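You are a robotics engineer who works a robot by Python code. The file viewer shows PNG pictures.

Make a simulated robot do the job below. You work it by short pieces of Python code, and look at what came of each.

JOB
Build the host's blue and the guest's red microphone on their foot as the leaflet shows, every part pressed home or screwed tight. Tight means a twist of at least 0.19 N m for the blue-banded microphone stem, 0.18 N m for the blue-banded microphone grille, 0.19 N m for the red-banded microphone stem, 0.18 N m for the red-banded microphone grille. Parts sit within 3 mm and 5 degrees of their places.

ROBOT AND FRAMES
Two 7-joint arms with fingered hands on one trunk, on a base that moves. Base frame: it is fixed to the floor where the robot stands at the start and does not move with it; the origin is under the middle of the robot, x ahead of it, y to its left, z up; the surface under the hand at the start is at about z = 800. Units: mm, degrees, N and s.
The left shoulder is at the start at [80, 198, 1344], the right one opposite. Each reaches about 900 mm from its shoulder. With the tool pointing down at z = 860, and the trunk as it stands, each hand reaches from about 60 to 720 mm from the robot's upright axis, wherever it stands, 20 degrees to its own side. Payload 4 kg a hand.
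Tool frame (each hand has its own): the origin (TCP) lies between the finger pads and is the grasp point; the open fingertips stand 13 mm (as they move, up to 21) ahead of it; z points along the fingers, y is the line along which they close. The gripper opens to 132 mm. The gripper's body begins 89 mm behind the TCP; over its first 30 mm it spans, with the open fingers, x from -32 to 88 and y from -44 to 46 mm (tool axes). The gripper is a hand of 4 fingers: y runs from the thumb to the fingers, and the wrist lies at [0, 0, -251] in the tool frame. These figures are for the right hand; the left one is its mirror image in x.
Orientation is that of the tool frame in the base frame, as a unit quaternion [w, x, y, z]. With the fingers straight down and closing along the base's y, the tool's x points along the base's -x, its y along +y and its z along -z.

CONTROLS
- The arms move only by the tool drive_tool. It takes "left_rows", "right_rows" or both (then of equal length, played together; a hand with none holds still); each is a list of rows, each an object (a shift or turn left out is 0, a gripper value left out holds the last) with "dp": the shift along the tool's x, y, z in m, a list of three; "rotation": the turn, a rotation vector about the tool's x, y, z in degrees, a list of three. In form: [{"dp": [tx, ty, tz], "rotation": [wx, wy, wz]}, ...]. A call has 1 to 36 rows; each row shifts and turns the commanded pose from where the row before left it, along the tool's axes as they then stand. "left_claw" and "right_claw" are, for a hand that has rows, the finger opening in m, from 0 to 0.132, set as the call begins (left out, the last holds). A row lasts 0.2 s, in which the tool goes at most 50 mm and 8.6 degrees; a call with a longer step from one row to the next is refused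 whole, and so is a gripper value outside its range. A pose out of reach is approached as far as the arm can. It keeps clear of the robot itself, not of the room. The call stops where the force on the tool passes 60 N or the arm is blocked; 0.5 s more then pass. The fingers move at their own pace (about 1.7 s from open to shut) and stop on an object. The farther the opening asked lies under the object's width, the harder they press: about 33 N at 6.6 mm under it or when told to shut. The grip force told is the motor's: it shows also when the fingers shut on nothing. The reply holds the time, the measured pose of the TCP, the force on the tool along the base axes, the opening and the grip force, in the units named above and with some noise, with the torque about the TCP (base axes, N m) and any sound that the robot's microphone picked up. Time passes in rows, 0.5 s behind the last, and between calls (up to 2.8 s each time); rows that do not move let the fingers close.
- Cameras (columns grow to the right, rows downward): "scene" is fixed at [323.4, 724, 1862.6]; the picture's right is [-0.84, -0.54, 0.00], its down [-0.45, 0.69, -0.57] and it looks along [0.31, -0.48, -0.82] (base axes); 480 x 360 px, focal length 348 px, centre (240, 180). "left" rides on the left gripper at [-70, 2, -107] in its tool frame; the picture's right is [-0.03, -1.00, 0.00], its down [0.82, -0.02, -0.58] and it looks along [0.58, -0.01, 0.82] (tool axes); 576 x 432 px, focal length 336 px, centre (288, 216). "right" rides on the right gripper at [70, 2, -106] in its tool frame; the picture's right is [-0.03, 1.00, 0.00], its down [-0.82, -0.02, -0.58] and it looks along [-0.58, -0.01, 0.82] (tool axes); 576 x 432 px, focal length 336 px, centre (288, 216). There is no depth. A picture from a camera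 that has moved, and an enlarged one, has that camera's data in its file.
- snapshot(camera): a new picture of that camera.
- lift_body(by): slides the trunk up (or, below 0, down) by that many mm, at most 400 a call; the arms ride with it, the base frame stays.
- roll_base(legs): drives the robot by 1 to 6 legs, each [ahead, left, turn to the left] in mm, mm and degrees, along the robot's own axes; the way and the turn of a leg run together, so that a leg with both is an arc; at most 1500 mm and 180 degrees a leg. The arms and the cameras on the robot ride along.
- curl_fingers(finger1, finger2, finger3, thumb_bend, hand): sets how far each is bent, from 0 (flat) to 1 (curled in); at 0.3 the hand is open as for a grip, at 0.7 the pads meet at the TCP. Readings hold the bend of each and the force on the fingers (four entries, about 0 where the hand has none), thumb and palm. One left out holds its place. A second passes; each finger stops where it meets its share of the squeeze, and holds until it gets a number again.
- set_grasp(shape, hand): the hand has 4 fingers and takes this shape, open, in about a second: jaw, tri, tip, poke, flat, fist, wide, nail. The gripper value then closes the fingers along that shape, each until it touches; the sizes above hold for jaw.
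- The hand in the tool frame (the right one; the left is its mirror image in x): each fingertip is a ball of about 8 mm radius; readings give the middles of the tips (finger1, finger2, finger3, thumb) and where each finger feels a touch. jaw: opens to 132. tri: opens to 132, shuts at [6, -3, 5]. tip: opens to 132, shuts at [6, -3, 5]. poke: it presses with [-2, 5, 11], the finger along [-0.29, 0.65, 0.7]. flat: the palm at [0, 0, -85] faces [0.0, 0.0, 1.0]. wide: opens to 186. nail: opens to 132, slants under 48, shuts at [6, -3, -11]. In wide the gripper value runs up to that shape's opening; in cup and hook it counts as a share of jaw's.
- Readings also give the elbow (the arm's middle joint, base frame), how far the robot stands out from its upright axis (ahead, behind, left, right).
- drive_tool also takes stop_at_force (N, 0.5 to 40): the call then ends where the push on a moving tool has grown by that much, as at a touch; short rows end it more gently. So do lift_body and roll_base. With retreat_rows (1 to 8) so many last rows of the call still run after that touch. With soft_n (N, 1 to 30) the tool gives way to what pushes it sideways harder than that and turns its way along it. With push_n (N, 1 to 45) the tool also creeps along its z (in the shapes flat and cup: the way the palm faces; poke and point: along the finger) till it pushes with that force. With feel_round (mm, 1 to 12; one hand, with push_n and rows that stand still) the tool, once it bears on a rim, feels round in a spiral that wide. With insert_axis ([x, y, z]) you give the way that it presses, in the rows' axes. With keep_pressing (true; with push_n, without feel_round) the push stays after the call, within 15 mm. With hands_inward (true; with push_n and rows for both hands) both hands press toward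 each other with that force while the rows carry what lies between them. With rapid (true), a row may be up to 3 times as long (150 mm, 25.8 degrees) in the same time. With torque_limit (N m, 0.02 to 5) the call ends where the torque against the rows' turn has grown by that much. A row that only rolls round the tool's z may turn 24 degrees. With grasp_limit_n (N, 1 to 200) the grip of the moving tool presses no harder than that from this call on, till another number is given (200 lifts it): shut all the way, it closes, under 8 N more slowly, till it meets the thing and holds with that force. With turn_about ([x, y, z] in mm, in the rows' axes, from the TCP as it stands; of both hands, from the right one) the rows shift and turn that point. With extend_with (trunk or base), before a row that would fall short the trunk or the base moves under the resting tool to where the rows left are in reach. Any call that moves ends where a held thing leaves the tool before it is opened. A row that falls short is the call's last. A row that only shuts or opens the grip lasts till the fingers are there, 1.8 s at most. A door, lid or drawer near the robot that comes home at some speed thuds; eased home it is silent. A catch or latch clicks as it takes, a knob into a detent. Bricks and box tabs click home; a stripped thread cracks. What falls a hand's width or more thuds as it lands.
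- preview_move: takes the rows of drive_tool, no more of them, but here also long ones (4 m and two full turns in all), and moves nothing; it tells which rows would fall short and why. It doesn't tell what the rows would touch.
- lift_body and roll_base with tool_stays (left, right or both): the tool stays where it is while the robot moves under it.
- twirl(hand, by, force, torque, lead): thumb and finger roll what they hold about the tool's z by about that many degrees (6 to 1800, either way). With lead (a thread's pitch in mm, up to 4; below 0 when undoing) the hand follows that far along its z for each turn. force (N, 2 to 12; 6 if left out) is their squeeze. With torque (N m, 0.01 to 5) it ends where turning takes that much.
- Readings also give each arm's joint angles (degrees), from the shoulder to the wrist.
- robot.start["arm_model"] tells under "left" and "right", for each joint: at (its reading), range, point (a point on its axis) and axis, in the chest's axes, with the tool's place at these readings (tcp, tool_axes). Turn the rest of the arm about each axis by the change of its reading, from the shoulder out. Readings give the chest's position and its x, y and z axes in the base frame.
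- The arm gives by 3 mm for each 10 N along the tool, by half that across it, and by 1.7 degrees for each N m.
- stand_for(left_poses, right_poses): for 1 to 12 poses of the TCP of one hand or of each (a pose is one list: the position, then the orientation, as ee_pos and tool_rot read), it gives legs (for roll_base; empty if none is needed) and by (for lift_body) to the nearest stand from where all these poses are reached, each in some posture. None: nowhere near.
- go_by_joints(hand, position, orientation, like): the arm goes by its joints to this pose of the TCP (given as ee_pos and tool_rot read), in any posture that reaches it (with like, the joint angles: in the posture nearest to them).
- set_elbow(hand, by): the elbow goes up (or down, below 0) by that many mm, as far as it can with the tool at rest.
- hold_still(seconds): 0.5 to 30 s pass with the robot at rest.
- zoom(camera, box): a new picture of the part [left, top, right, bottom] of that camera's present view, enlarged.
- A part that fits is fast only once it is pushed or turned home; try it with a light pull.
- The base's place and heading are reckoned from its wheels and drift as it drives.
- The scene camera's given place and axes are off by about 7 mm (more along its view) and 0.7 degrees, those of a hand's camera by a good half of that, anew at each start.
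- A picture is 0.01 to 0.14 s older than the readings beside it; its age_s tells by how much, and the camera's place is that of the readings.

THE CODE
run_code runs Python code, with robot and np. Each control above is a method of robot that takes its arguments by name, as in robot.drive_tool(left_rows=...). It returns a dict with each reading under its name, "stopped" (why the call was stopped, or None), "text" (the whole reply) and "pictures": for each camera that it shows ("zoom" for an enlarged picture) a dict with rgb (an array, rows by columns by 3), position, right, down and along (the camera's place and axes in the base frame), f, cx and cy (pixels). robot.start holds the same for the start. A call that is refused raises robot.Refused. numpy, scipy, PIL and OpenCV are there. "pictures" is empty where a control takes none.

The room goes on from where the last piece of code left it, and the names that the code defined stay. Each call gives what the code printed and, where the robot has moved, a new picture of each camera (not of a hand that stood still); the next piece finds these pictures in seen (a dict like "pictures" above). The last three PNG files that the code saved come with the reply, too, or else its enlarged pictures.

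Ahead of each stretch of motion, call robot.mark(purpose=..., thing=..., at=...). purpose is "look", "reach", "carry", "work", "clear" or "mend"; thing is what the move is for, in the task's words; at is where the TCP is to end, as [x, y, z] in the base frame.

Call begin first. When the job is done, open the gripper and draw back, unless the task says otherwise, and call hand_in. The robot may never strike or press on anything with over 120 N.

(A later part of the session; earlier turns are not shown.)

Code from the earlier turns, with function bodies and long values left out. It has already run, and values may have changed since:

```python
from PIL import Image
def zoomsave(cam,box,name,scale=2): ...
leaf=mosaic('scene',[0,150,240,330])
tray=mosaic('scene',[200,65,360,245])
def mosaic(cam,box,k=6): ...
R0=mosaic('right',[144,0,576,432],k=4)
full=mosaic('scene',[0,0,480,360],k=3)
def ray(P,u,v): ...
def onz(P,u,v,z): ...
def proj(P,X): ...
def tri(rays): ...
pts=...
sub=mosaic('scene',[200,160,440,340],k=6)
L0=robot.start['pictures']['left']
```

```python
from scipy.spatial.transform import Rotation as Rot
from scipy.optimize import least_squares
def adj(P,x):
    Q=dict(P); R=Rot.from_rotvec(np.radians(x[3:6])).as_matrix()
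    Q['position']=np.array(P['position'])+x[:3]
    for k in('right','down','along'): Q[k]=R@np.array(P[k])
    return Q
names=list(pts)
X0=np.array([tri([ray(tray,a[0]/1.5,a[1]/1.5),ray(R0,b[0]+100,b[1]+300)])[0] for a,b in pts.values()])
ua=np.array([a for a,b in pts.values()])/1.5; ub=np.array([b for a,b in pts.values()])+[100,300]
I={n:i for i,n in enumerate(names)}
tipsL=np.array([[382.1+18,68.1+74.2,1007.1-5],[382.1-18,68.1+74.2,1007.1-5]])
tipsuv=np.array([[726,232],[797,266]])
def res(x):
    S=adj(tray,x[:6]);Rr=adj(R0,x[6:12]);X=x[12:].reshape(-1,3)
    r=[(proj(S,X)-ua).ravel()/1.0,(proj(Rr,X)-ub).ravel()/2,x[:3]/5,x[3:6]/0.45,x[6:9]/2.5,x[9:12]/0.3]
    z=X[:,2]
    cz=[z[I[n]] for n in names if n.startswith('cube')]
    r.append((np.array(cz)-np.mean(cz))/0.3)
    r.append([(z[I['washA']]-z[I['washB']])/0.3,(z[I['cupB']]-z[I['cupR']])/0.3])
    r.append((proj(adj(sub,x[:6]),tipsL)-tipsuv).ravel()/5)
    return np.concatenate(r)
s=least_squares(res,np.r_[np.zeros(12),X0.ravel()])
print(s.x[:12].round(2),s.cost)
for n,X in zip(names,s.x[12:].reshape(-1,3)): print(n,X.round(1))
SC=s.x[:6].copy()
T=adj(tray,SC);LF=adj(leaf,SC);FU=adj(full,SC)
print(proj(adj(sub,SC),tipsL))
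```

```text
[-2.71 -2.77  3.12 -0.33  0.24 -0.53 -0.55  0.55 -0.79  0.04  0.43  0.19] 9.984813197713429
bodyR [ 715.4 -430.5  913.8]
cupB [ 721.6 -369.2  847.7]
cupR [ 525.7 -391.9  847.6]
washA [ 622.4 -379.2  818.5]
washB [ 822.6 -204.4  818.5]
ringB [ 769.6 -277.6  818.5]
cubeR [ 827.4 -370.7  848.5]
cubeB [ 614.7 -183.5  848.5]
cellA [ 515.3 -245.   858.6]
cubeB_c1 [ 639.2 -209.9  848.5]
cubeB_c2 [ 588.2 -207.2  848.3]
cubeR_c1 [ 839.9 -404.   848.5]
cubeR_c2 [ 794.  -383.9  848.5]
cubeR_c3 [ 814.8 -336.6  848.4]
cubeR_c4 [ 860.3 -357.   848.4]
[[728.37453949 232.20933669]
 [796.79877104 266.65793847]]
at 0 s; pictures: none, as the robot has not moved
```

```python
ZF=808.5
# base-centre pixel (tray.png) and top pixel, width px
obs={'stemR':((215,571),(209,455),54),'stemB':((694,726),(709,615),56),'bodyB':((524,681),(537,519),68),'bodyR':((924,278),(956,108),62),
'grilleR':((588,806),None,97),'grilleB':((767,520),None,92),'foamR':((395,600),None,128),'foamB':((1031,594),None,132),
'capB':((642,892),(645,857),54),'capR':((776,930),(782,894),55),'cellB':((1037,788),(1055,716),66),'ringA':((1262,620),None,80),'ringB':((676,422),(676,408),81),'washB':((500,471),(500,458),90),'cupB':((854,347),(864,286),88)}
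for k,(b,t,w) in obs.items():
    B=onz(T,b[0]/1.5,b[1]/1.5,ZF); dist=(B-T['position'])@T['along']
    h=None
    if t is not None:
        X,e=tri([ray(T,t[0]/1.5,t[1]/1.5),(B,np.array([0,0,1.]))]);h=(X[2]-ZF).round(1)
    print(k,B.round(0),'D',round(w/1.5*dist/T['f'],1),'h',h)
for k,(u,v) in {'stud H base':(1051,245),'stud G base':(1229,96),'c1':(926,251),'c2':(1229,3),'c3':(1351,93),'c4':(1049,355)}.items():
    print(k,onz(LF,u,v,816).round(1))
for k,(u,v) in {'t1':(697,845),'t2':(517,683),'t3':(990,515),'t4':(1265,97),'t5':(1440,72),'tray1':(891,565),'tray2':(636,385),'tray3':(840,230),'wall':(480,500),'wall2':(840,205),'leafl':(501,683)}.items():
    print(k,onz(FU,u,v,804).round(1))
RR=adj(robot.start['pictures']['right'],s.x[6:12])
for k,(u,v) in {'edge1':(258,22),'edge2':(575,69),'edge3':(0,160)}.items(): print(k,onz(RR,u,v,804).round(0))
SB=adj(sub,SC)
for k,(u,v) in {'panel':(152,972),'white1':(470,610),'white2':(753,287),'gray1':(497,505),'gray2':(807,158),'shelf':(162,945),'shelf2':(455,608)}.items(): print(k,[onz(SB,u,v,z).round(0) for z in (0,100,200,300,400,500)])
for k,(u,v) in {'stool':(610,962),'stool2':(715,1075),'stool3':(520,938)}.items(): print(k,[onz(FU,u,v,z).round(0) for z in (0,450,700)])
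```

```text
stemR [900. -81. 808.] D 24.7 h 73.6
stemB [ 671. -119.  808.] D 24.7 h 72.1
bodyB [ 747. -101.  808.] D 30.3 h 102.6
bodyR [ 715. -433.  808.] D 30.6 h 103.2
grilleR [688. -54. 808.] D 42.0 h None
grilleB [ 703. -246.  808.] D 42.7 h None
foamR [ 822. -111.  808.] D 58.2 h None
foamB [ 580. -271.  808.] D 60.2 h None
capB [645. -26. 808.] D 22.9 h 24.0
capR [588. -39. 808.] D 23.2 h 24.9
cellB [ 528. -169.  808.] D 28.7 h 47.6
ringA [ 484. -313.  808.] D 36.3 h None
ringB [ 770. -279.  808.] D 38.5 h 9.0
washB [ 823. -206.  808.] D 42.3 h 8.4
cupB [ 722. -371.  808.] D 42.7 h 38.6
stud H base [873.9 270.8 816. ]
stud G base [849.5 122.7 816. ]
c1 [933.9 314.4 816. ]
c2 [893.6  61.3 816. ]
c3 [786.3  79.3 816. ]
c4 [827.6 330.9 816. ]
t1 [523.2 433.2 804. ]
t2 [795.5 387.7 804. ]
t3 [ 441.7 -118.   804. ]
t4 [  407.9 -1221.6   804. ]
t5 [  163.  -1473.6   804. ]
tray1 [512.4  17.  804. ]
tray2 [944.4 -58.4 804. ]
tray3 [ 865.2 -498.9  804. ]
wall [997.2 210.6 804. ]
wall2 [ 894.5 -552.4  804. ]
leafl [810.7 397.4 804. ]
edge1 [ 394. -347.  804.]
edge2 [435. -77. 804.]
edge3 [ 508. -615.  804.]
panel [array([593., 408.,   0.]), array([579., 425., 100.]), array([564., 442., 200.]), array([549., 458., 300.]), array([535., 475., 400.]), array([520., 492., 500.])]
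white1 [array([521., -19.,   0.]), array([510.,  21., 100.]), array([499.,  60., 200.]), array([489., 100., 300.]), array([478., 140., 400.]), array([467., 179., 500.])]
white2 [array([ 443., -483.,    0.]), array([ 436., -418.,  100.]), array([ 430., -354.,  200.]), array([ 423., -289.,  300.]), array([ 417., -224.,  400.]), array([ 410., -160.,  500.])]
gray1 [array([ 550., -126.,    0.]), array([538., -81., 100.]), array([525., -35., 200.]), array([513.,  10., 300.]), array([501.,  56., 400.]), array([489., 101., 500.])]
gray2 [array([ 461., -661.,    0.]), array([ 453., -587.,  100.]), array([ 446., -513.,  200.]), array([ 438., -439.,  300.]), array([ 431., -365.,  400.]), array([ 423., -291.,  500.])]
shelf [array([598., 385.,   0.]), array([583., 403., 100.]), array([568., 421., 200.]), array([553., 439., 300.]), array([539., 457., 400.]), array([524., 475., 500.])]
shelf2 [array([534., -13.,   0.]), array([522.,  26., 100.]), array([511.,  66., 200.]), array([499., 105., 300.]), array([488., 144., 400.]), array([477., 184., 500.])]
stool [array([691., 463.,   0.]), array([602., 525., 450.]), array([552., 560., 700.])]
stool2 [array([448., 512.,   0.]), array([417., 563., 450.]), array([400., 591., 700.])]
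stool3 [array([845., 514.,   0.]), array([718., 564., 450.]), array([648., 592., 700.])]
at 0 s; pictures: none, as the robot has not moved
```

```python
AM=robot.start['arm_model']
def fk(q,hand='right'):
    m=AM[hand]; R=np.eye(3); t=np.zeros(3); pts_=[]
    for a,p,ax,qi in zip(m['at'],m['point'],m['axis'],q):
        p=np.array(p);ax=np.array(ax)/np.linalg.norm(ax)
        pts_.append(R@p+t)
        Ri=Rot.from_rotvec(ax*np.radians(qi-a)).as_matrix()
        t=R@(p-Ri@p)+t; R=R@Ri
    return R@np.array(m['tcp'])+t, R@np.array(m['tool_axes']).T, pts_
def ik(p,Rt,q0,hand='right'):
    lo,hi=np.array(AM[hand]['range']).T
    def f(q):
        P,R,_=fk(q,hand)
        return np.r_[P-p,Rot.from_matrix(R@Rt.T).as_rotvec()*300,(q-q0)*0.002]
    s=least_squares(f,np.clip(q0,lo+.1,hi-.1),bounds=(lo,hi))
    return s.x,np.linalg.norm(s.fun[:6])
def Rz(a): return Rot.from_euler('z',a,degrees=True).as_matrix()
RD=np.diag([-1.,1,-1])
def Rdown(yaw): return Rz(yaw)@RD
tg={'H low':(874,271,830),'H high':(874,271,1120),'G low':(850,123,830),'G high':(850,123,1120),'stemR':(900,-81,865),'cubeR':(827,-371,835),'bodyR':(715,-431,890),'cupR':(526,-392,840),'ringA':(484,-313,825),'washB':(823,-205,825),'capR':(588,-39,830),'cellB':(528,-169,855),'cell hi':(528,-169,1000),'ring hi':(484,-313,1000)}
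def test(bx,by,hd,cz):
    print('stand',bx,by,hd,cz)
    Rb=Rz(hd); sh=np.array([bx,by,cz])+Rb@np.array([78,-197,0]); print('shoulder',sh.round(0))
    for k,p in tg.items():
        p=np.array(p,float); az=np.degrees(np.arctan2(p[1]-sh[1],p[0]-sh[0]))
        pc=Rb.T@(p-[bx,by,cz]); q0=np.array(AM['right']['at']); q0[0]=hd-az; q0[1:4]=[20,50,40]; q0[5]=120
        q,e=ik(pc,Rb.T@Rdown(az),q0)
        print(f'{k:8s} az {az:6.1f} hor {np.hypot(*(p-sh)[:2]):5.0f} 3d {np.linalg.norm(p+[0,0,251]-sh):5.0f} err {e:5.1f}',q.round(0),'elbow z',(fk(q)[2][3][2]+cz).round(0))
test(166,104,35.5,1235)
print(robot.stand_for(right_poses=[list(map(float,p))+[0,0,1,0] for k,p in list(tg.items())[:12]]))
```

```text
stand 166 104 35.5 1235
shoulder [ 344.  -11. 1235.]
H low    az   28.0 hor   600 3d   620 err   0.0 [  7.  48.  18.  29. 141. 117.  51.] elbow z 1088.0
H high   az   28.0 hor   600 3d   616 err   0.0 [  8.  72.  33.  12. 109. 161.  18.] elbow z 1263.0
G low    az   14.8 hor   524 3d   546 err   0.0 [ 21.  20.  40.  47. 128. 137.  38.] elbow z 1026.0
G high   az   14.8 hor   524 3d   541 err  27.2 [ 21.  43.  77.   2. 106. 164.  16.] elbow z 1227.0
stemR    az   -7.2 hor   560 3d   573 err   0.0 [ 43.  32.  35.  40. 129. 136.  39.] elbow z 1062.0
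cubeR    az  -36.7 hor   602 3d   621 err   0.0 [ 72.  49.  18.  29. 140. 118.  50.] elbow z 1092.0
bodyR    az  -48.5 hor   560 3d   568 err   0.0 [ 84.  33.  38.  39. 125. 142.  35.] elbow z 1072.0
cupR     az  -64.4 hor   422 3d   446 err   0.0 [100.  -8.  60.  63. 114. 154.  24.] elbow z 994.0
ringA    az  -65.1 hor   333 3d   369 err   0.0 [101. -30.  65.  81. 111. 158.  21.] elbow z 973.0
washB    az  -22.0 hor   517 3d   541 err   0.0 [ 58.  18.  41.  48. 128. 137.  38.] elbow z 1020.0
capR     az   -6.5 hor   246 3d   290 err   0.0 [ 42. -48.  65. 100. 109. 161.  18.] elbow z 973.0
cellB    az  -40.6 hor   243 3d   275 err   0.0 [ 76. -55.  76.  97. 106. 164.  16.] elbow z 995.0
cell hi  az  -40.6 hor   243 3d   243 err  75.8 [ 76. -66.  95.  98. 106. 164.  16.] elbow z 1038.0
ring hi  az  -65.1 hor   333 3d   333 err  73.6 [101. -44.  95.  77. 106. 164.  16.] elbow z 1037.0
{'stopped': None, 'text': 'legs: None\nby: None', 'legs': None, 'by': None, 'pictures': {}}
at 0 s; pictures: scene
```

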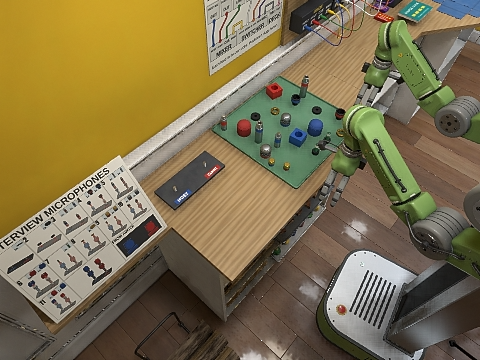

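```python
outl=[(838,635),(790,735),(740,825),(705,890),(696,930),(697,980),(712,1030),(740,1070)]
for z in (30,100,200):
    P_=np.array([onz(SB,u,v,z) for u,v in outl]); print(z,P_[:,:2].round(0).tolist(),'supp45',((P_[:,0]+P_[:,1])*.7071).max().round(0))
top=[(742,900),(745,950),(765,1000),(810,1060),(760,820),(875,580),(920,540),(990,531),(1060,550)]
P_=np.array([onz(SB,u,v,290) for u,v in top]);print(P_[:,:2].round(0).tolist(),((P_[:,0]+abs(P_[:,1]))*.7071).round(0))
tg.update({'H high':(874,271,1050),'G high':(850,123,1050),'cell hi':(528,-169,950),'ring hi':(484,-313,950),'H low':(874,271,828),'washA':(622,-379,828)})
test(168,104,35.5,1270)
```

```text
30 [[222.0, -168.0], [221.0, -58.0], [225.0, 38.0], [228.0, 104.0], [220.0, 138.0], [202.0, 174.0], [175.0, 203.0], [142.0, 219.0]] supp45 267.0
100 [[225.0, -134.0], [225.0, -29.0], [229.0, 64.0], [231.0, 128.0], [224.0, 161.0], [207.0, 195.0], [180.0, 223.0], [149.0, 238.0]] supp45 285.0
200 [[231.0, -85.0], [230.0, 14.0], [234.0, 101.0], [236.0, 161.0], [229.0, 192.0], [213.0, 225.0], [188.0, 251.0], [159.0, 265.0]] supp45 311.0
[[215.0, 184.0], [198.0, 214.0], [172.0, 238.0], [129.0, 257.0], [228.0, 123.0], [229.0, -100.0], [211.0, -152.0], [167.0, -190.0], [113.0, -205.0]] [282. 292. 290. 273. 248. 233. 257. 252. 224.]
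stand 168 104 35.5 1270
shoulder [ 346.  -11. 1270.]
H low    az   28.1 hor   599 3d   628 err   0.0 [  7.  49.  13.  27. 145. 109.  55.] elbow z 1116.0
H high   az   28.1 hor   599 3d   600 err   0.0 [  7.  55.  34.  26. 116. 153.  26.] elbow z 1207.0
G low    az   14.9 hor   522 3d   555 err   0.0 [ 21.  19.  37.  46. 134. 129.  44.] elbow z 1049.0
G high   az   14.9 hor   522 3d   523 err   0.0 [ 21.  27.  74.  17. 106. 164.  16.] elbow z 1190.0
stemR    az   -7.2 hor   558 3d   579 err   0.0 [ 43.  31.  32.  39. 134. 129.  44.] elbow z 1083.0
cubeR    az  -36.8 hor   601 3d   628 err   0.0 [ 72.  50.  13.  27. 144. 110.  54.] elbow z 1120.0
bodyR    az  -48.7 hor   559 3d   574 err   0.0 [ 84.  31.  35.  40. 130. 134.  40.] elbow z 1092.0
cupR     az  -64.7 hor   421 3d   458 err   0.0 [100.  -7.  52.  67. 121. 146.  31.] elbow z 1010.0
ringA    az  -65.4 hor   332 3d   385 err   0.0 [101. -26.  53.  86. 118. 150.  28.] elbow z 987.0
washB    az  -22.1 hor   515 3d   550 err   0.0 [ 58.  18.  37.  48. 134. 129.  44.] elbow z 1044.0
capR     az   -6.6 hor   244 3d   308 err   0.0 [ 42. -42.  52. 105. 115. 153.  25.] elbow z 986.0
cellB    az  -40.9 hor   241 3d   292 err   0.0 [ 76. -47.  61. 103. 110. 159.  20.] elbow z 1001.0
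cell hi  az  -40.9 hor   241 3d   251 err  14.6 [ 76. -66.  95.  90. 106. 164.  16.] elbow z 1073.0
ring hi  az  -65.4 hor   332 3d   339 err  11.7 [101. -42.  95.  66. 106. 164.  16.] elbow z 1073.0
washA    az  -53.1 hor   460 3d   498 err   0.0 [ 89.   3.  46.  59. 127. 138.  37.] elbow z 1019.0
at 0 s; pictures: none, as the robot has not moved
```

```python
LOG=[]
def show(r,hand='right'):
    global last
    last=r; LOG.append({k:v for k,v in r.items() if k!='pictures'})
    print('t',r['t'],'stop:',r['stopped'],'| pos',r[hand+'_ee_pos'],'q',r[hand+'_tool_rot'],'F',r[hand+'_ft_force'],'T',r[hand+'_wrist_torque'],'w',r[hand+'_width'],'g',r[hand+'_grasp_force'])
def Rq(q): return Rot.from_quat([q[1],q[2],q[3],q[0]]).as_matrix()
def pose(r,hand='right'): return np.array(r[hand+'_ee_pos'],float),Rq(r[hand+'_tool_rot'])
VIEWS={'start':(R0,pose(robot.start))}
robot.mark(purpose='reach',thing='black washer (stand at the desk)',at=[724,93,940])
r=robot.roll_base(legs=[[203.5,44,35.5]])
print(r['text'])
show(r)
```

```text
t: 2.7
left_ee_pos: [451.0, 381.1, 1006.7]
left_tool_rot: [-0.002, -0.305, 0.952, -0.001]
left_ft_force: [-0.8, 0.5, 0.1]
left_wrist_torque: [0.01, 0.0, -0.03]
left_width: 132.0
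left_grasp_force: 0.0
left_shape: jaw
left_bend: [0.3, 0.3, 0.3, 0.3]
left_finger forces: [0.0, 0.0, 0.0, 0.0, 0.1, 0.1]
left_fingertips: [[-17.5, 74.2, 5.2], [18.0, 74.3, 5.4], [18.2, -73.7, 4.5], [-17.2, -74.4, 4.9]]
left_joint angles: [-23.2, -42.7, 95.3, 65.4, 105.9, 163.8, -140.9]
left_elbow: [170.0, 321.6, 1149.4]
right_ee_pos: [725.4, 94.1, 1005.7]
right_tool_rot: [-0.001, -0.305, 0.952, -0.001]
right_ft_force: [-0.5, -0.5, -0.5]
right_wrist_torque: [-0.03, 0.03, 0.01]
right_width: 132.0
right_grasp_force: 0.0
right_shape: jaw
right_bend: [0.3, 0.3, 0.3, 0.3]
right_finger forces: [0.0, 0.0, 0.1, 0.0, 0.1, 0.1]
right_fingertips: [[18.4, 73.9, 4.6], [-18.2, 74.5, 5.8], [-18.4, -74.3, 4.9], [18.6, -74.1, 5.2]]
right_joint angles: [19.6, -25.1, 87.8, 55.4, 105.8, 163.9, -3.8]
right_elbow: [447.9, 18.7, 1145.0]
trunk travel left (down, up): [-754.0, 86.0]
robot x, y, heading: [184.1, 96.9, 35.7]
stands out: [490.0, 275.0, 316.0, 408.0]
chest position: [180.4, 105.2, 1343.5]
chest axes: [[0.8139, 0.581, -0.0023], [-0.581, 0.8139, 0.0002], [0.002, 0.0012, 1.0]]
t 2.7 stop: None | pos [725.4, 94.1, 1005.7] q [-0.001, -0.305, 0.952, -0.001] F [-0.5, -0.5, -0.5] T [-0.03, 0.03, 0.01] w 132.0 g 0.0
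at 3 s; pictures: scene, right, left
```

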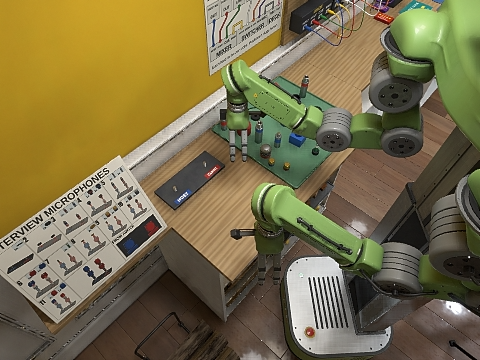

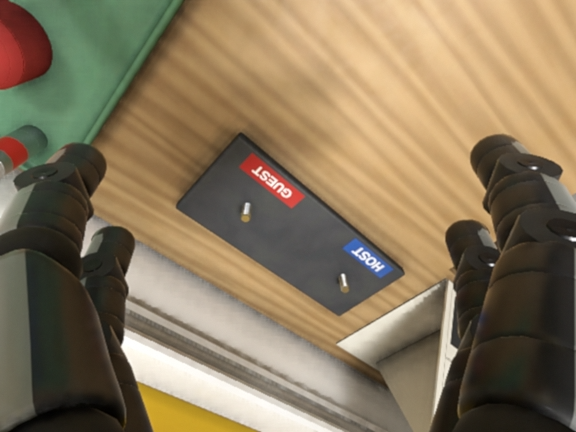

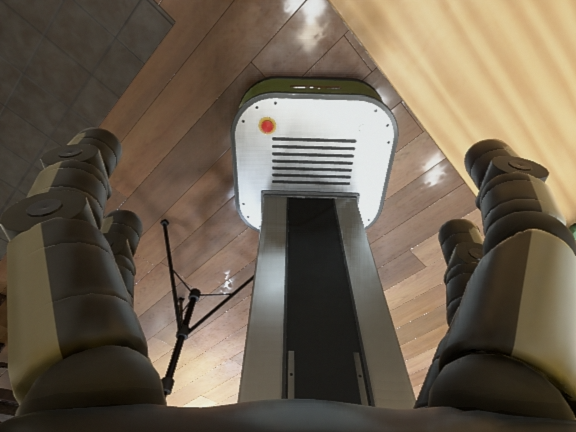

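```python
def zoomat(cam,u,v,k=6):
    W,H=(480,360) if cam=='scene' else (576,432)
    w=W/k;h=H/k
    x0=int(np.clip(round(u-w/2),0,W-w));y0=int(np.clip(round(v-h/2),0,H-h))
    return robot.zoom(camera=cam,box=[x0,y0,int(x0+w),int(y0+h)])['pictures']['zoom']
V1=mosaic('right',[144,108,432,324],k=4); VIEWS['v1']=(V1,pose(r))
print({k:v for k,v in V1.items() if k!='rgb'})
Image.fromarray(V1['rgb']).save('a.png')
S1=zoomat('scene',240,145); Image.fromarray(S1['rgb']).resize((960,720),Image.LANCZOS).save('b.png')
S1b=zoomat('scene',268,270); Image.fromarray(S1b['rgb']).resize((960,720),Image.LANCZOS).save('c.png')
r1=r
for h,S_ in(('right',S1),('left',S1b)):
    p,R=pose(r,h); print(proj(adj(S_,SC),p+np.array(r[h+'_fingertips'])@R.T)*2)
```

```text
{'position': array([ 668.9,   56.8, 1112.2]), 'right': array([-5.594e-01,  8.289e-01,  5.000e-04]), 'down': array([0.678 , 0.4574, 0.5754]), 'along': array([ 0.4767,  0.3223, -0.8178]), 'f': 1342.9, 'cx': 576.0, 'cy': 432.0, 'age_s': 0.081}
[[522.3391825  540.87402131]
 [383.13959556 551.13230152]
 [360.68819813 132.05022501]
 [491.56923761 128.45742055]]
[[ 397.97683256  521.08711174]
 [ 566.94087236  512.84308707]
 [ 495.98925698 -127.30200937]
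 [ 341.75465379 -121.83875601]]
at 3 s; pictures: a.png, b.png, c.png
```

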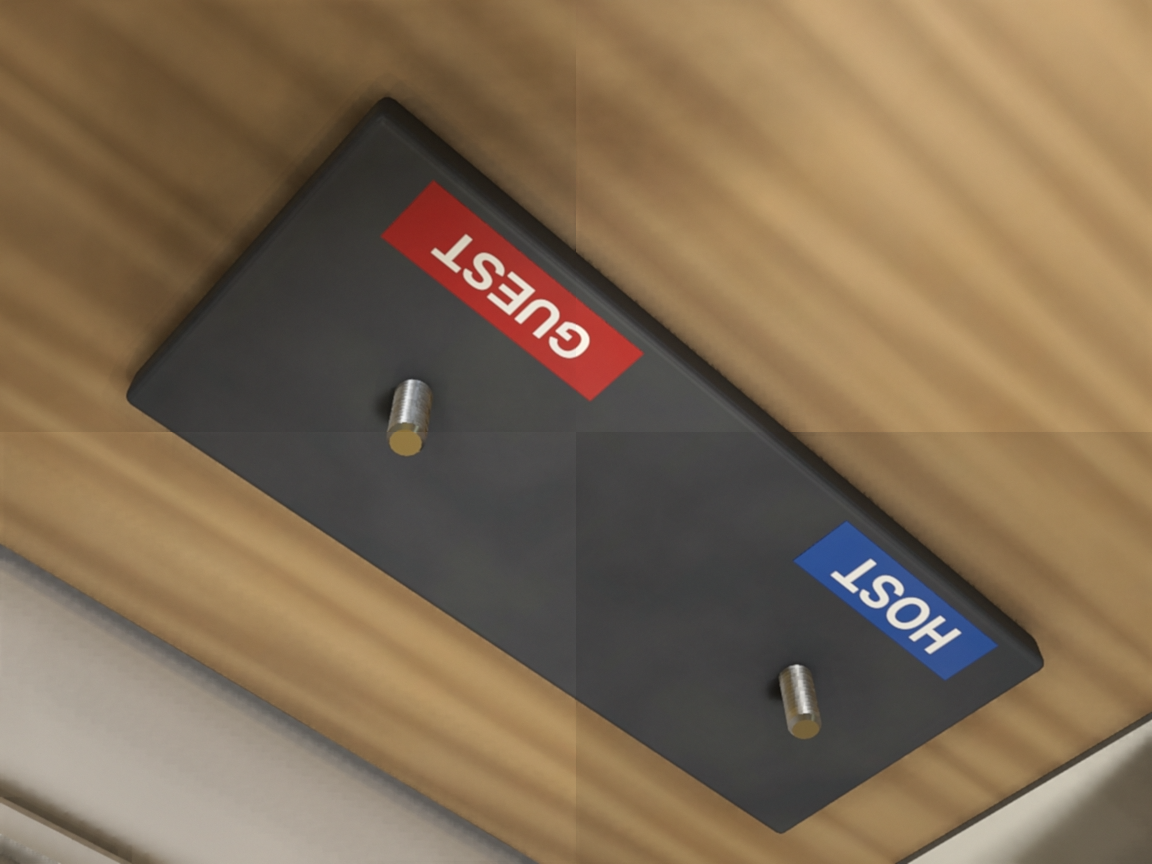

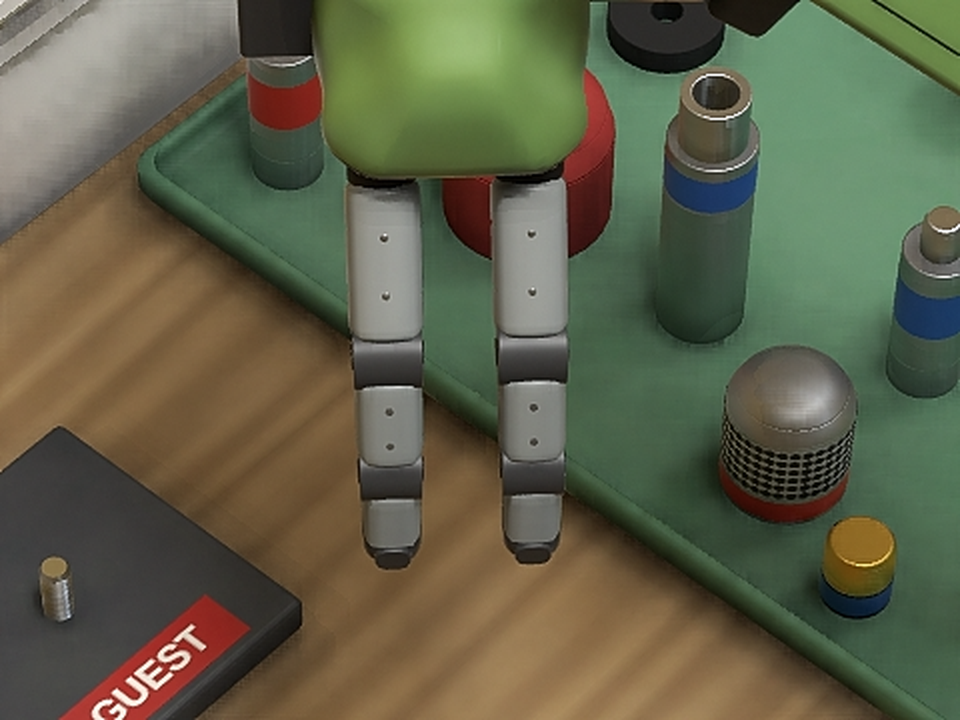

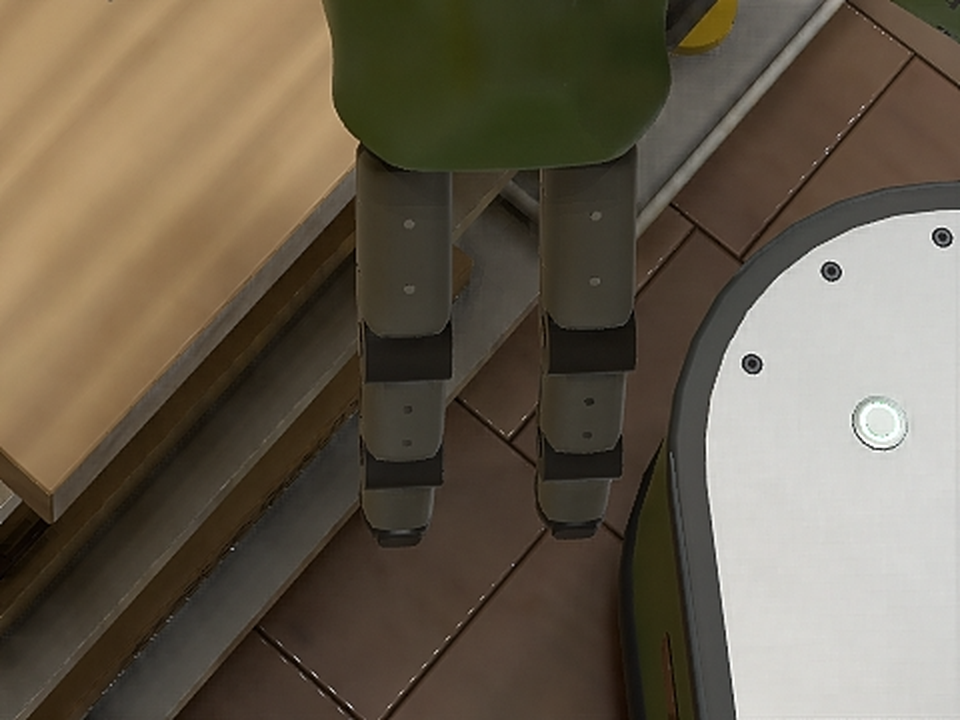

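```python
robot.mark(purpose='reach',thing='black washer',at=[725,94,946])
r=robot.lift_body(by=-60); show(r); print(r['chest position'])
V2=mosaic('right',[144,144,432,360],k=4); VIEWS['v2']=(V2,pose(r))
Image.fromarray(V2['rgb']).save('a.png')
```

```text
t 4.0 stop: None | pos [725.3, 93.9, 946.3] q [-0.001, -0.305, 0.952, 0.0] F [-0.3, -0.2, -0.8] T [0.02, 0.01, 0.0] w 132.0 g 0.1
[181.5, 103.4, 1287.9]
at 4 s; pictures: scene, right, left, a.png
```

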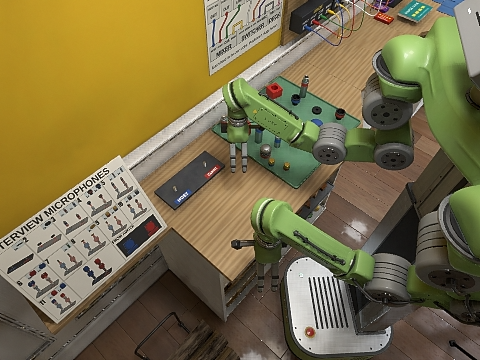

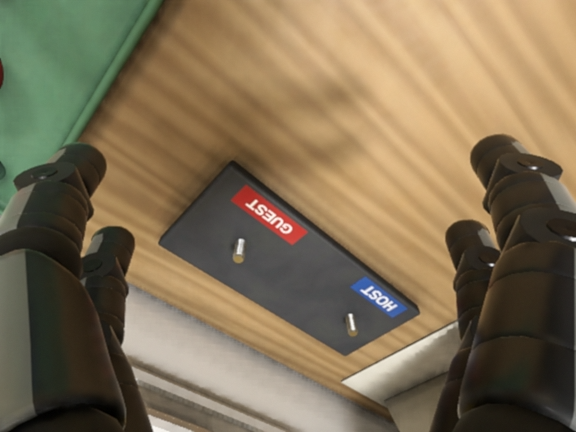

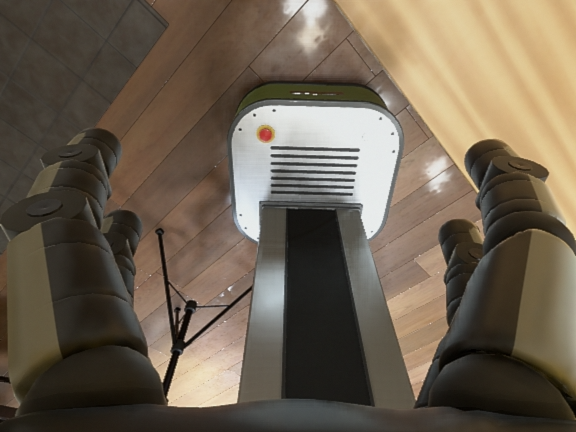

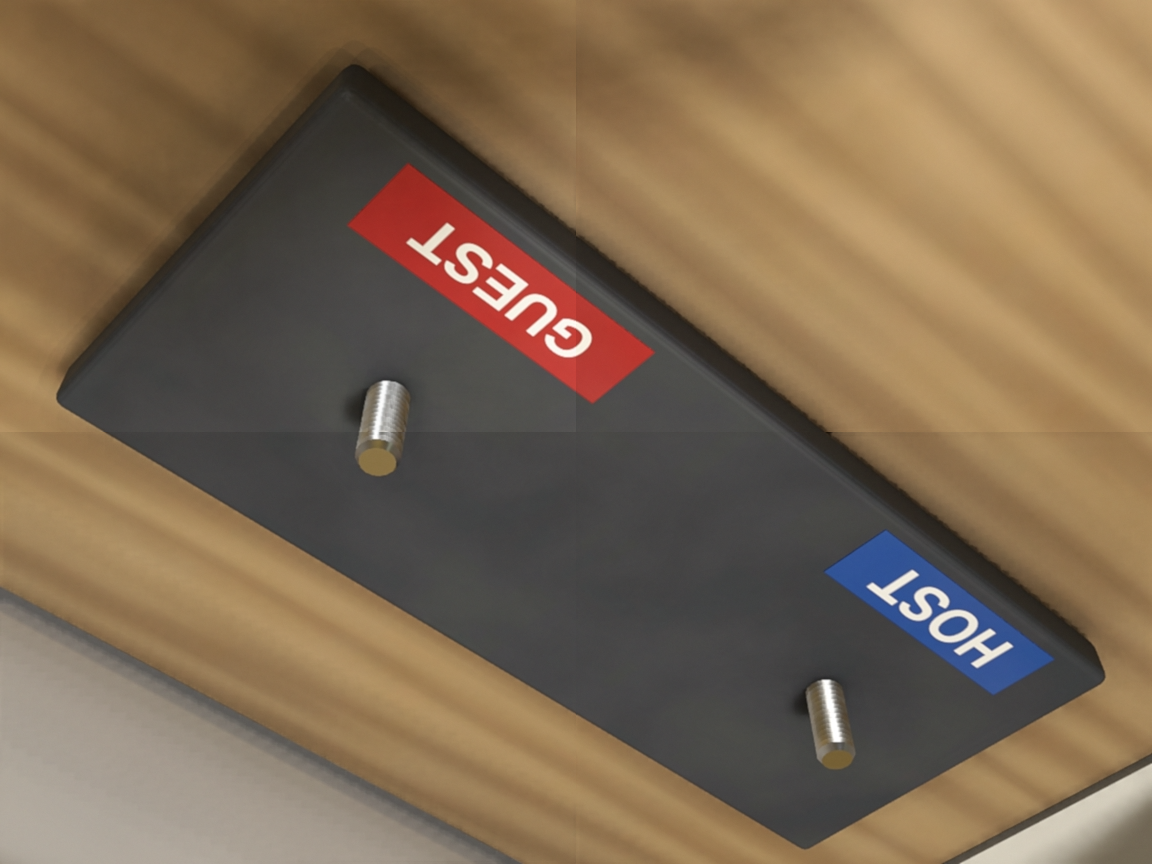

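```python
from scipy.spatial.transform import Slerp
def yaw_of(R): 
    M=R@RD.T; return np.degrees(np.arctan2(M[1,0],M[0,0]))
def smooth_path(P,rad=40):
    P=[np.array(p,float) for p in P]; out=[P[0]]
    for i in range(1,len(P)-1):
        a,b,c=P[i-1],P[i],P[i+1]
        la,lc=np.linalg.norm(b-a),np.linalg.norm(c-b)
        rr=rad[i-1] if hasattr(rad,'__len__') else rad
        ra=min(rr,la*(0.5 if i>1 else 0.8)); rc=min(rr,lc*(0.5 if i<len(P)-2 else 0.8))
        s0=b+(a-b)/la*ra; s1=b+(c-b)/lc*rc
        for t in np.linspace(0,1,15): out.append((1-t)**2*s0+2*t*(1-t)*b+t*t*s1)
    out.append(P[-1]); return np.array(out)
def plan(way,R1=None,step=42,rad=40,rot=(0,1),nmin=1,start=None,dstep=7.5,ease=True):
    p0,R0_=start if start is not None else pose(last)
    if R1 is None: R1=R0_
    C=smooth_path([p0]+list(way),rad)
    L=np.r_[0,np.cumsum(np.linalg.norm(np.diff(C,axis=0),axis=1))]
    rv=Rot.from_matrix(R1@R0_.T).as_rotvec()
    for n in range(nmin,37):
        w=np.ones(n)
        if ease and n>=4: w[0]=w[-1]=0.4; 
        if ease and n>=7: w[0]=w[-1]=0.3; w[1]=w[-2]=0.7
        u=np.cumsum(w)/w.sum()
        ps=np.array([np.interp(u*L[-1],L,C[:,k]) for k in range(3)]).T
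        ur=np.clip((u-rot[0])/(rot[1]-rot[0]),0,1)
        if w.max()/w.sum()*L[-1]<=step and np.diff(np.r_[0,ur]).max()*np.degrees(np.linalg.norm(rv))<=dstep: break
    Rs=[Rot.from_rotvec(rv*x).as_matrix()@R0_ for x in ur]
    rows=[];p,R=p0,R0_
    for pn,Rn in zip(ps,Rs):
        rows.append({'dp':(R.T@(pn-p)/1000).tolist(),'rotation':np.degrees(Rot.from_matrix(R.T@Rn).as_rotvec()).tolist()}); p,R=pn,Rn
    return rows
def go(way,R1=None,claw=None,step=42,rad=40,rot=(0,1),nmin=1,ease=True,check=True,**kw):
    rows=plan(way,R1,step,rad,rot,nmin,ease=ease)
    if check:
        pv=robot.preview_move(right_rows=rows)['text']
        if 'short' in pv and 'no row' not in pv.lower() and 'none' not in pv.lower(): print('PREVIEW',pv); raise SystemExit
    if claw is not None: kw['right_claw']=claw/1000
    r=robot.drive_tool(right_rows=rows,**kw); show(r); return r
rows=plan([(823,-205,946),(823,-205,900)],Rdown(-25),rad=60)
print(len(rows)); print(robot.preview_move(right_rows=rows))
```

```text
11
{'stopped': None, 'text': 'every row is in reach\nright fingertips at the last pose, as now bent (base frame): [[838.0, -131.0, 896.0], [870.0, -146.0, 896.0], [808.0, -280.0, 896.0], [775.0, -265.0, 896.0]]', 'every row is in reach': '', 'right fingertips at the last pose, as now bent (base frame)': [[838.0, -131.0, 896.0], [870.0, -146.0, 896.0], [808.0, -280.0, 896.0], [775.0, -265.0, 896.0]], 'pictures': {}}
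at 4 s; pictures: scene
```

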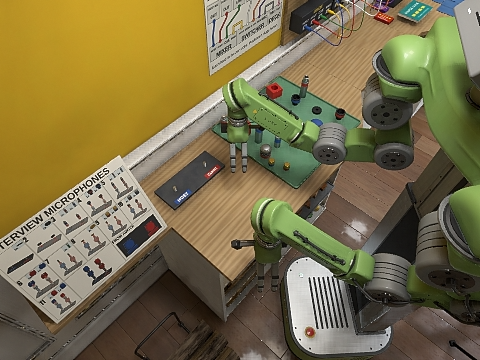

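```python
def go(way,R1=None,claw=None,step=42,rad=40,rot=(0,1),nmin=1,ease=True,check=True,**kw):
    rows=plan(way,R1,step,rad,rot,nmin,ease=ease)
    if check:
        pv=robot.preview_move(right_rows=rows)['text']
        if 'every row is in reach' not in pv: raise RuntimeError('PREVIEW '+pv)
    if claw is not None: kw['right_claw']=claw/1000
    r=robot.drive_tool(right_rows=rows,**kw); show(r); return r
robot.mark(purpose='reach',thing='black washer',at=[823,-205,826])
r=go([(823,-205,946),(823,-205,895)],Rdown(-20),claw=56,rad=50)
print(r['right_fingertips'],r['right_joint angles'],r['chest position'])
V3=mosaic('right',[144,0,432,432],k=4); VIEWS['v3']=(V3,pose(r))
Image.fromarray(V3['rgb']).save('a.png')
u,v=proj(adj(seen['scene'],SC),[823,-205,900]);S_=zoomat('scene',u,v,4); Image.fromarray(S_['rgb']).resize((960,720),Image.LANCZOS).save('b.png')
```

```text
t 6.6 stop: None | pos [822.0, -206.2, 895.8] q [-0.003, 0.176, 0.984, 0.002] F [0.0, 0.2, 0.2] T [-0.01, 0.02, -0.01] w 55.6 g 0.1
[[17.7, 36.3, 5.2], [-17.2, 36.4, 5.4], [-18.5, -35.2, 5.1], [18.3, -35.9, 4.8]] [58.3, 17.2, 38.1, 57.9, 118.4, 149.9, 25.9] [180.5, 103.6, 1287.4]
at 7 s; pictures: scene, right, a.png, b.png
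```

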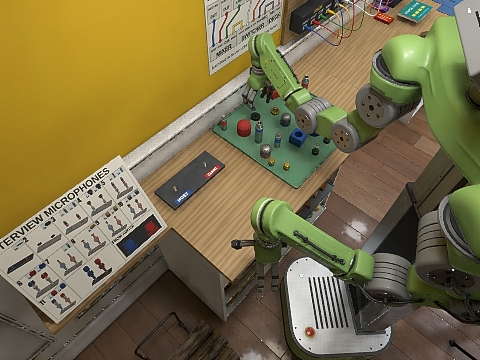

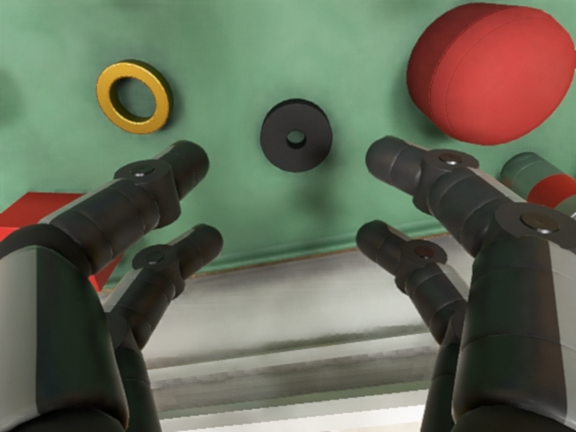

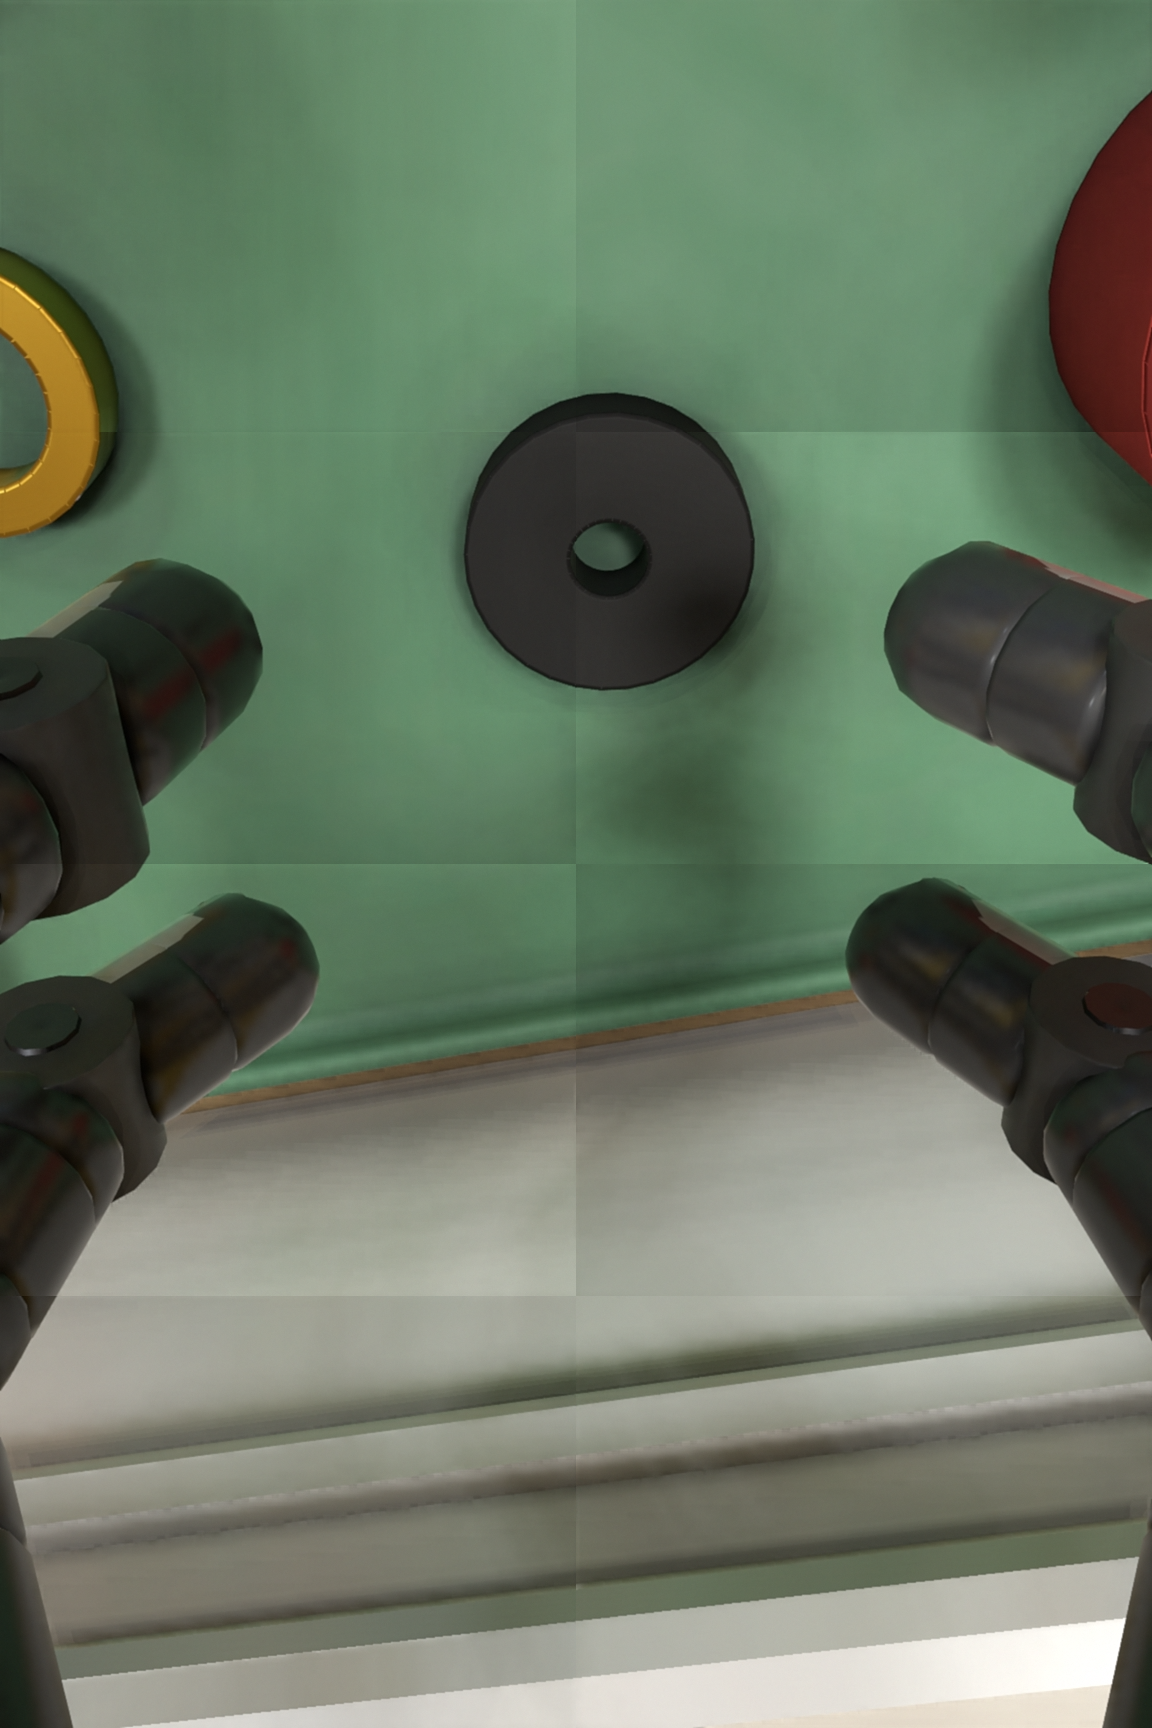

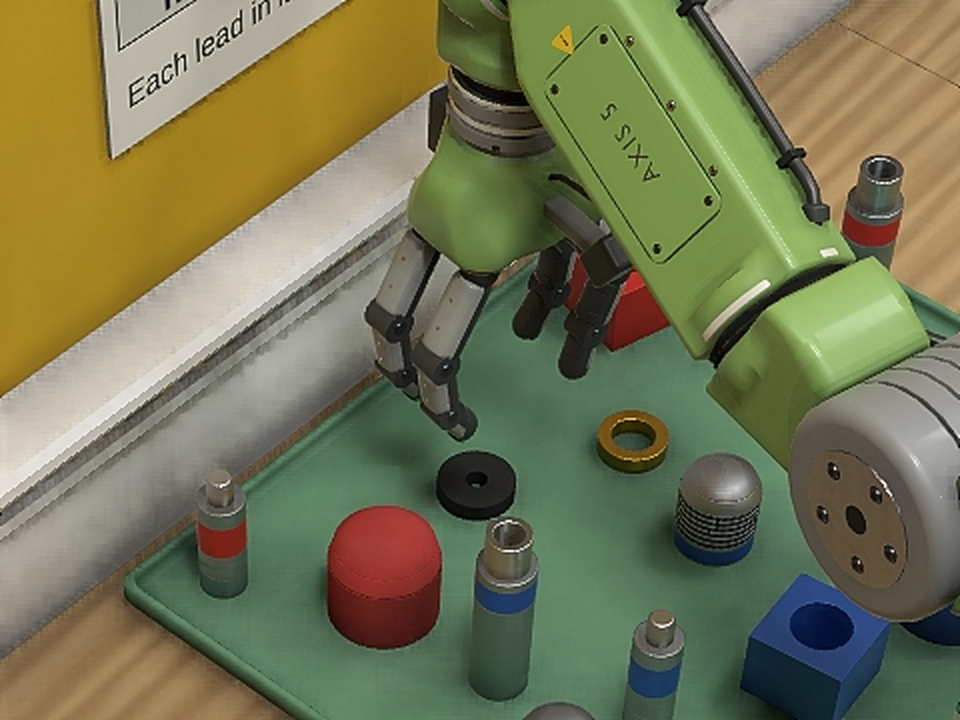

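```python
for i in range(4):
    z=robot.snapshot(camera='right'); p=z['pictures']['right']; print(p['position'],p['along'],p['right'],[k for k in z if k not in('pictures',)][:5])
print(V3['position'],V3['along'],V3['right'],seen['right']['position'],seen['right']['along'])
V3f=mosaic('right',[0,0,576,432],k=3); VIEWS['v3f']=(V3f,pose(r))
Image.fromarray(V3f['rgb'][:900]).save('a.png')
Image.fromarray(leaf['rgb'][0:370,900:1380]).resize((1440,1110),Image.LANCZOS).save('b.png')
```

```text
[ 758.1 -178.3 1001.8] [ 0.5328 -0.2125 -0.8192] [3.710e-01 9.287e-01 5.000e-04] ['stopped', 'text', 'taken']
[ 758.1 -178.3 1001.8] [ 0.5328 -0.2125 -0.8192] [3.710e-01 9.287e-01 5.000e-04] ['stopped', 'text', 'taken']
[ 758.1 -178.3 1001.8] [ 0.5328 -0.2125 -0.8192] [3.710e-01 9.287e-01 5.000e-04] ['stopped', 'text', 'taken']
[ 758.1 -178.3 1001.8] [ 0.5328 -0.2125 -0.8192] [3.710e-01 9.287e-01 5.000e-04] ['stopped', 'text', 'taken']
[ 758.1 -178.3 1001.8] [ 0.5328 -0.2125 -0.8192] [3.710e-01 9.287e-01 5.000e-04] [ 758.1 -178.3 1001.8] [ 0.5328 -0.2125 -0.8192]
at 7 s; pictures: a.png, b.png
```

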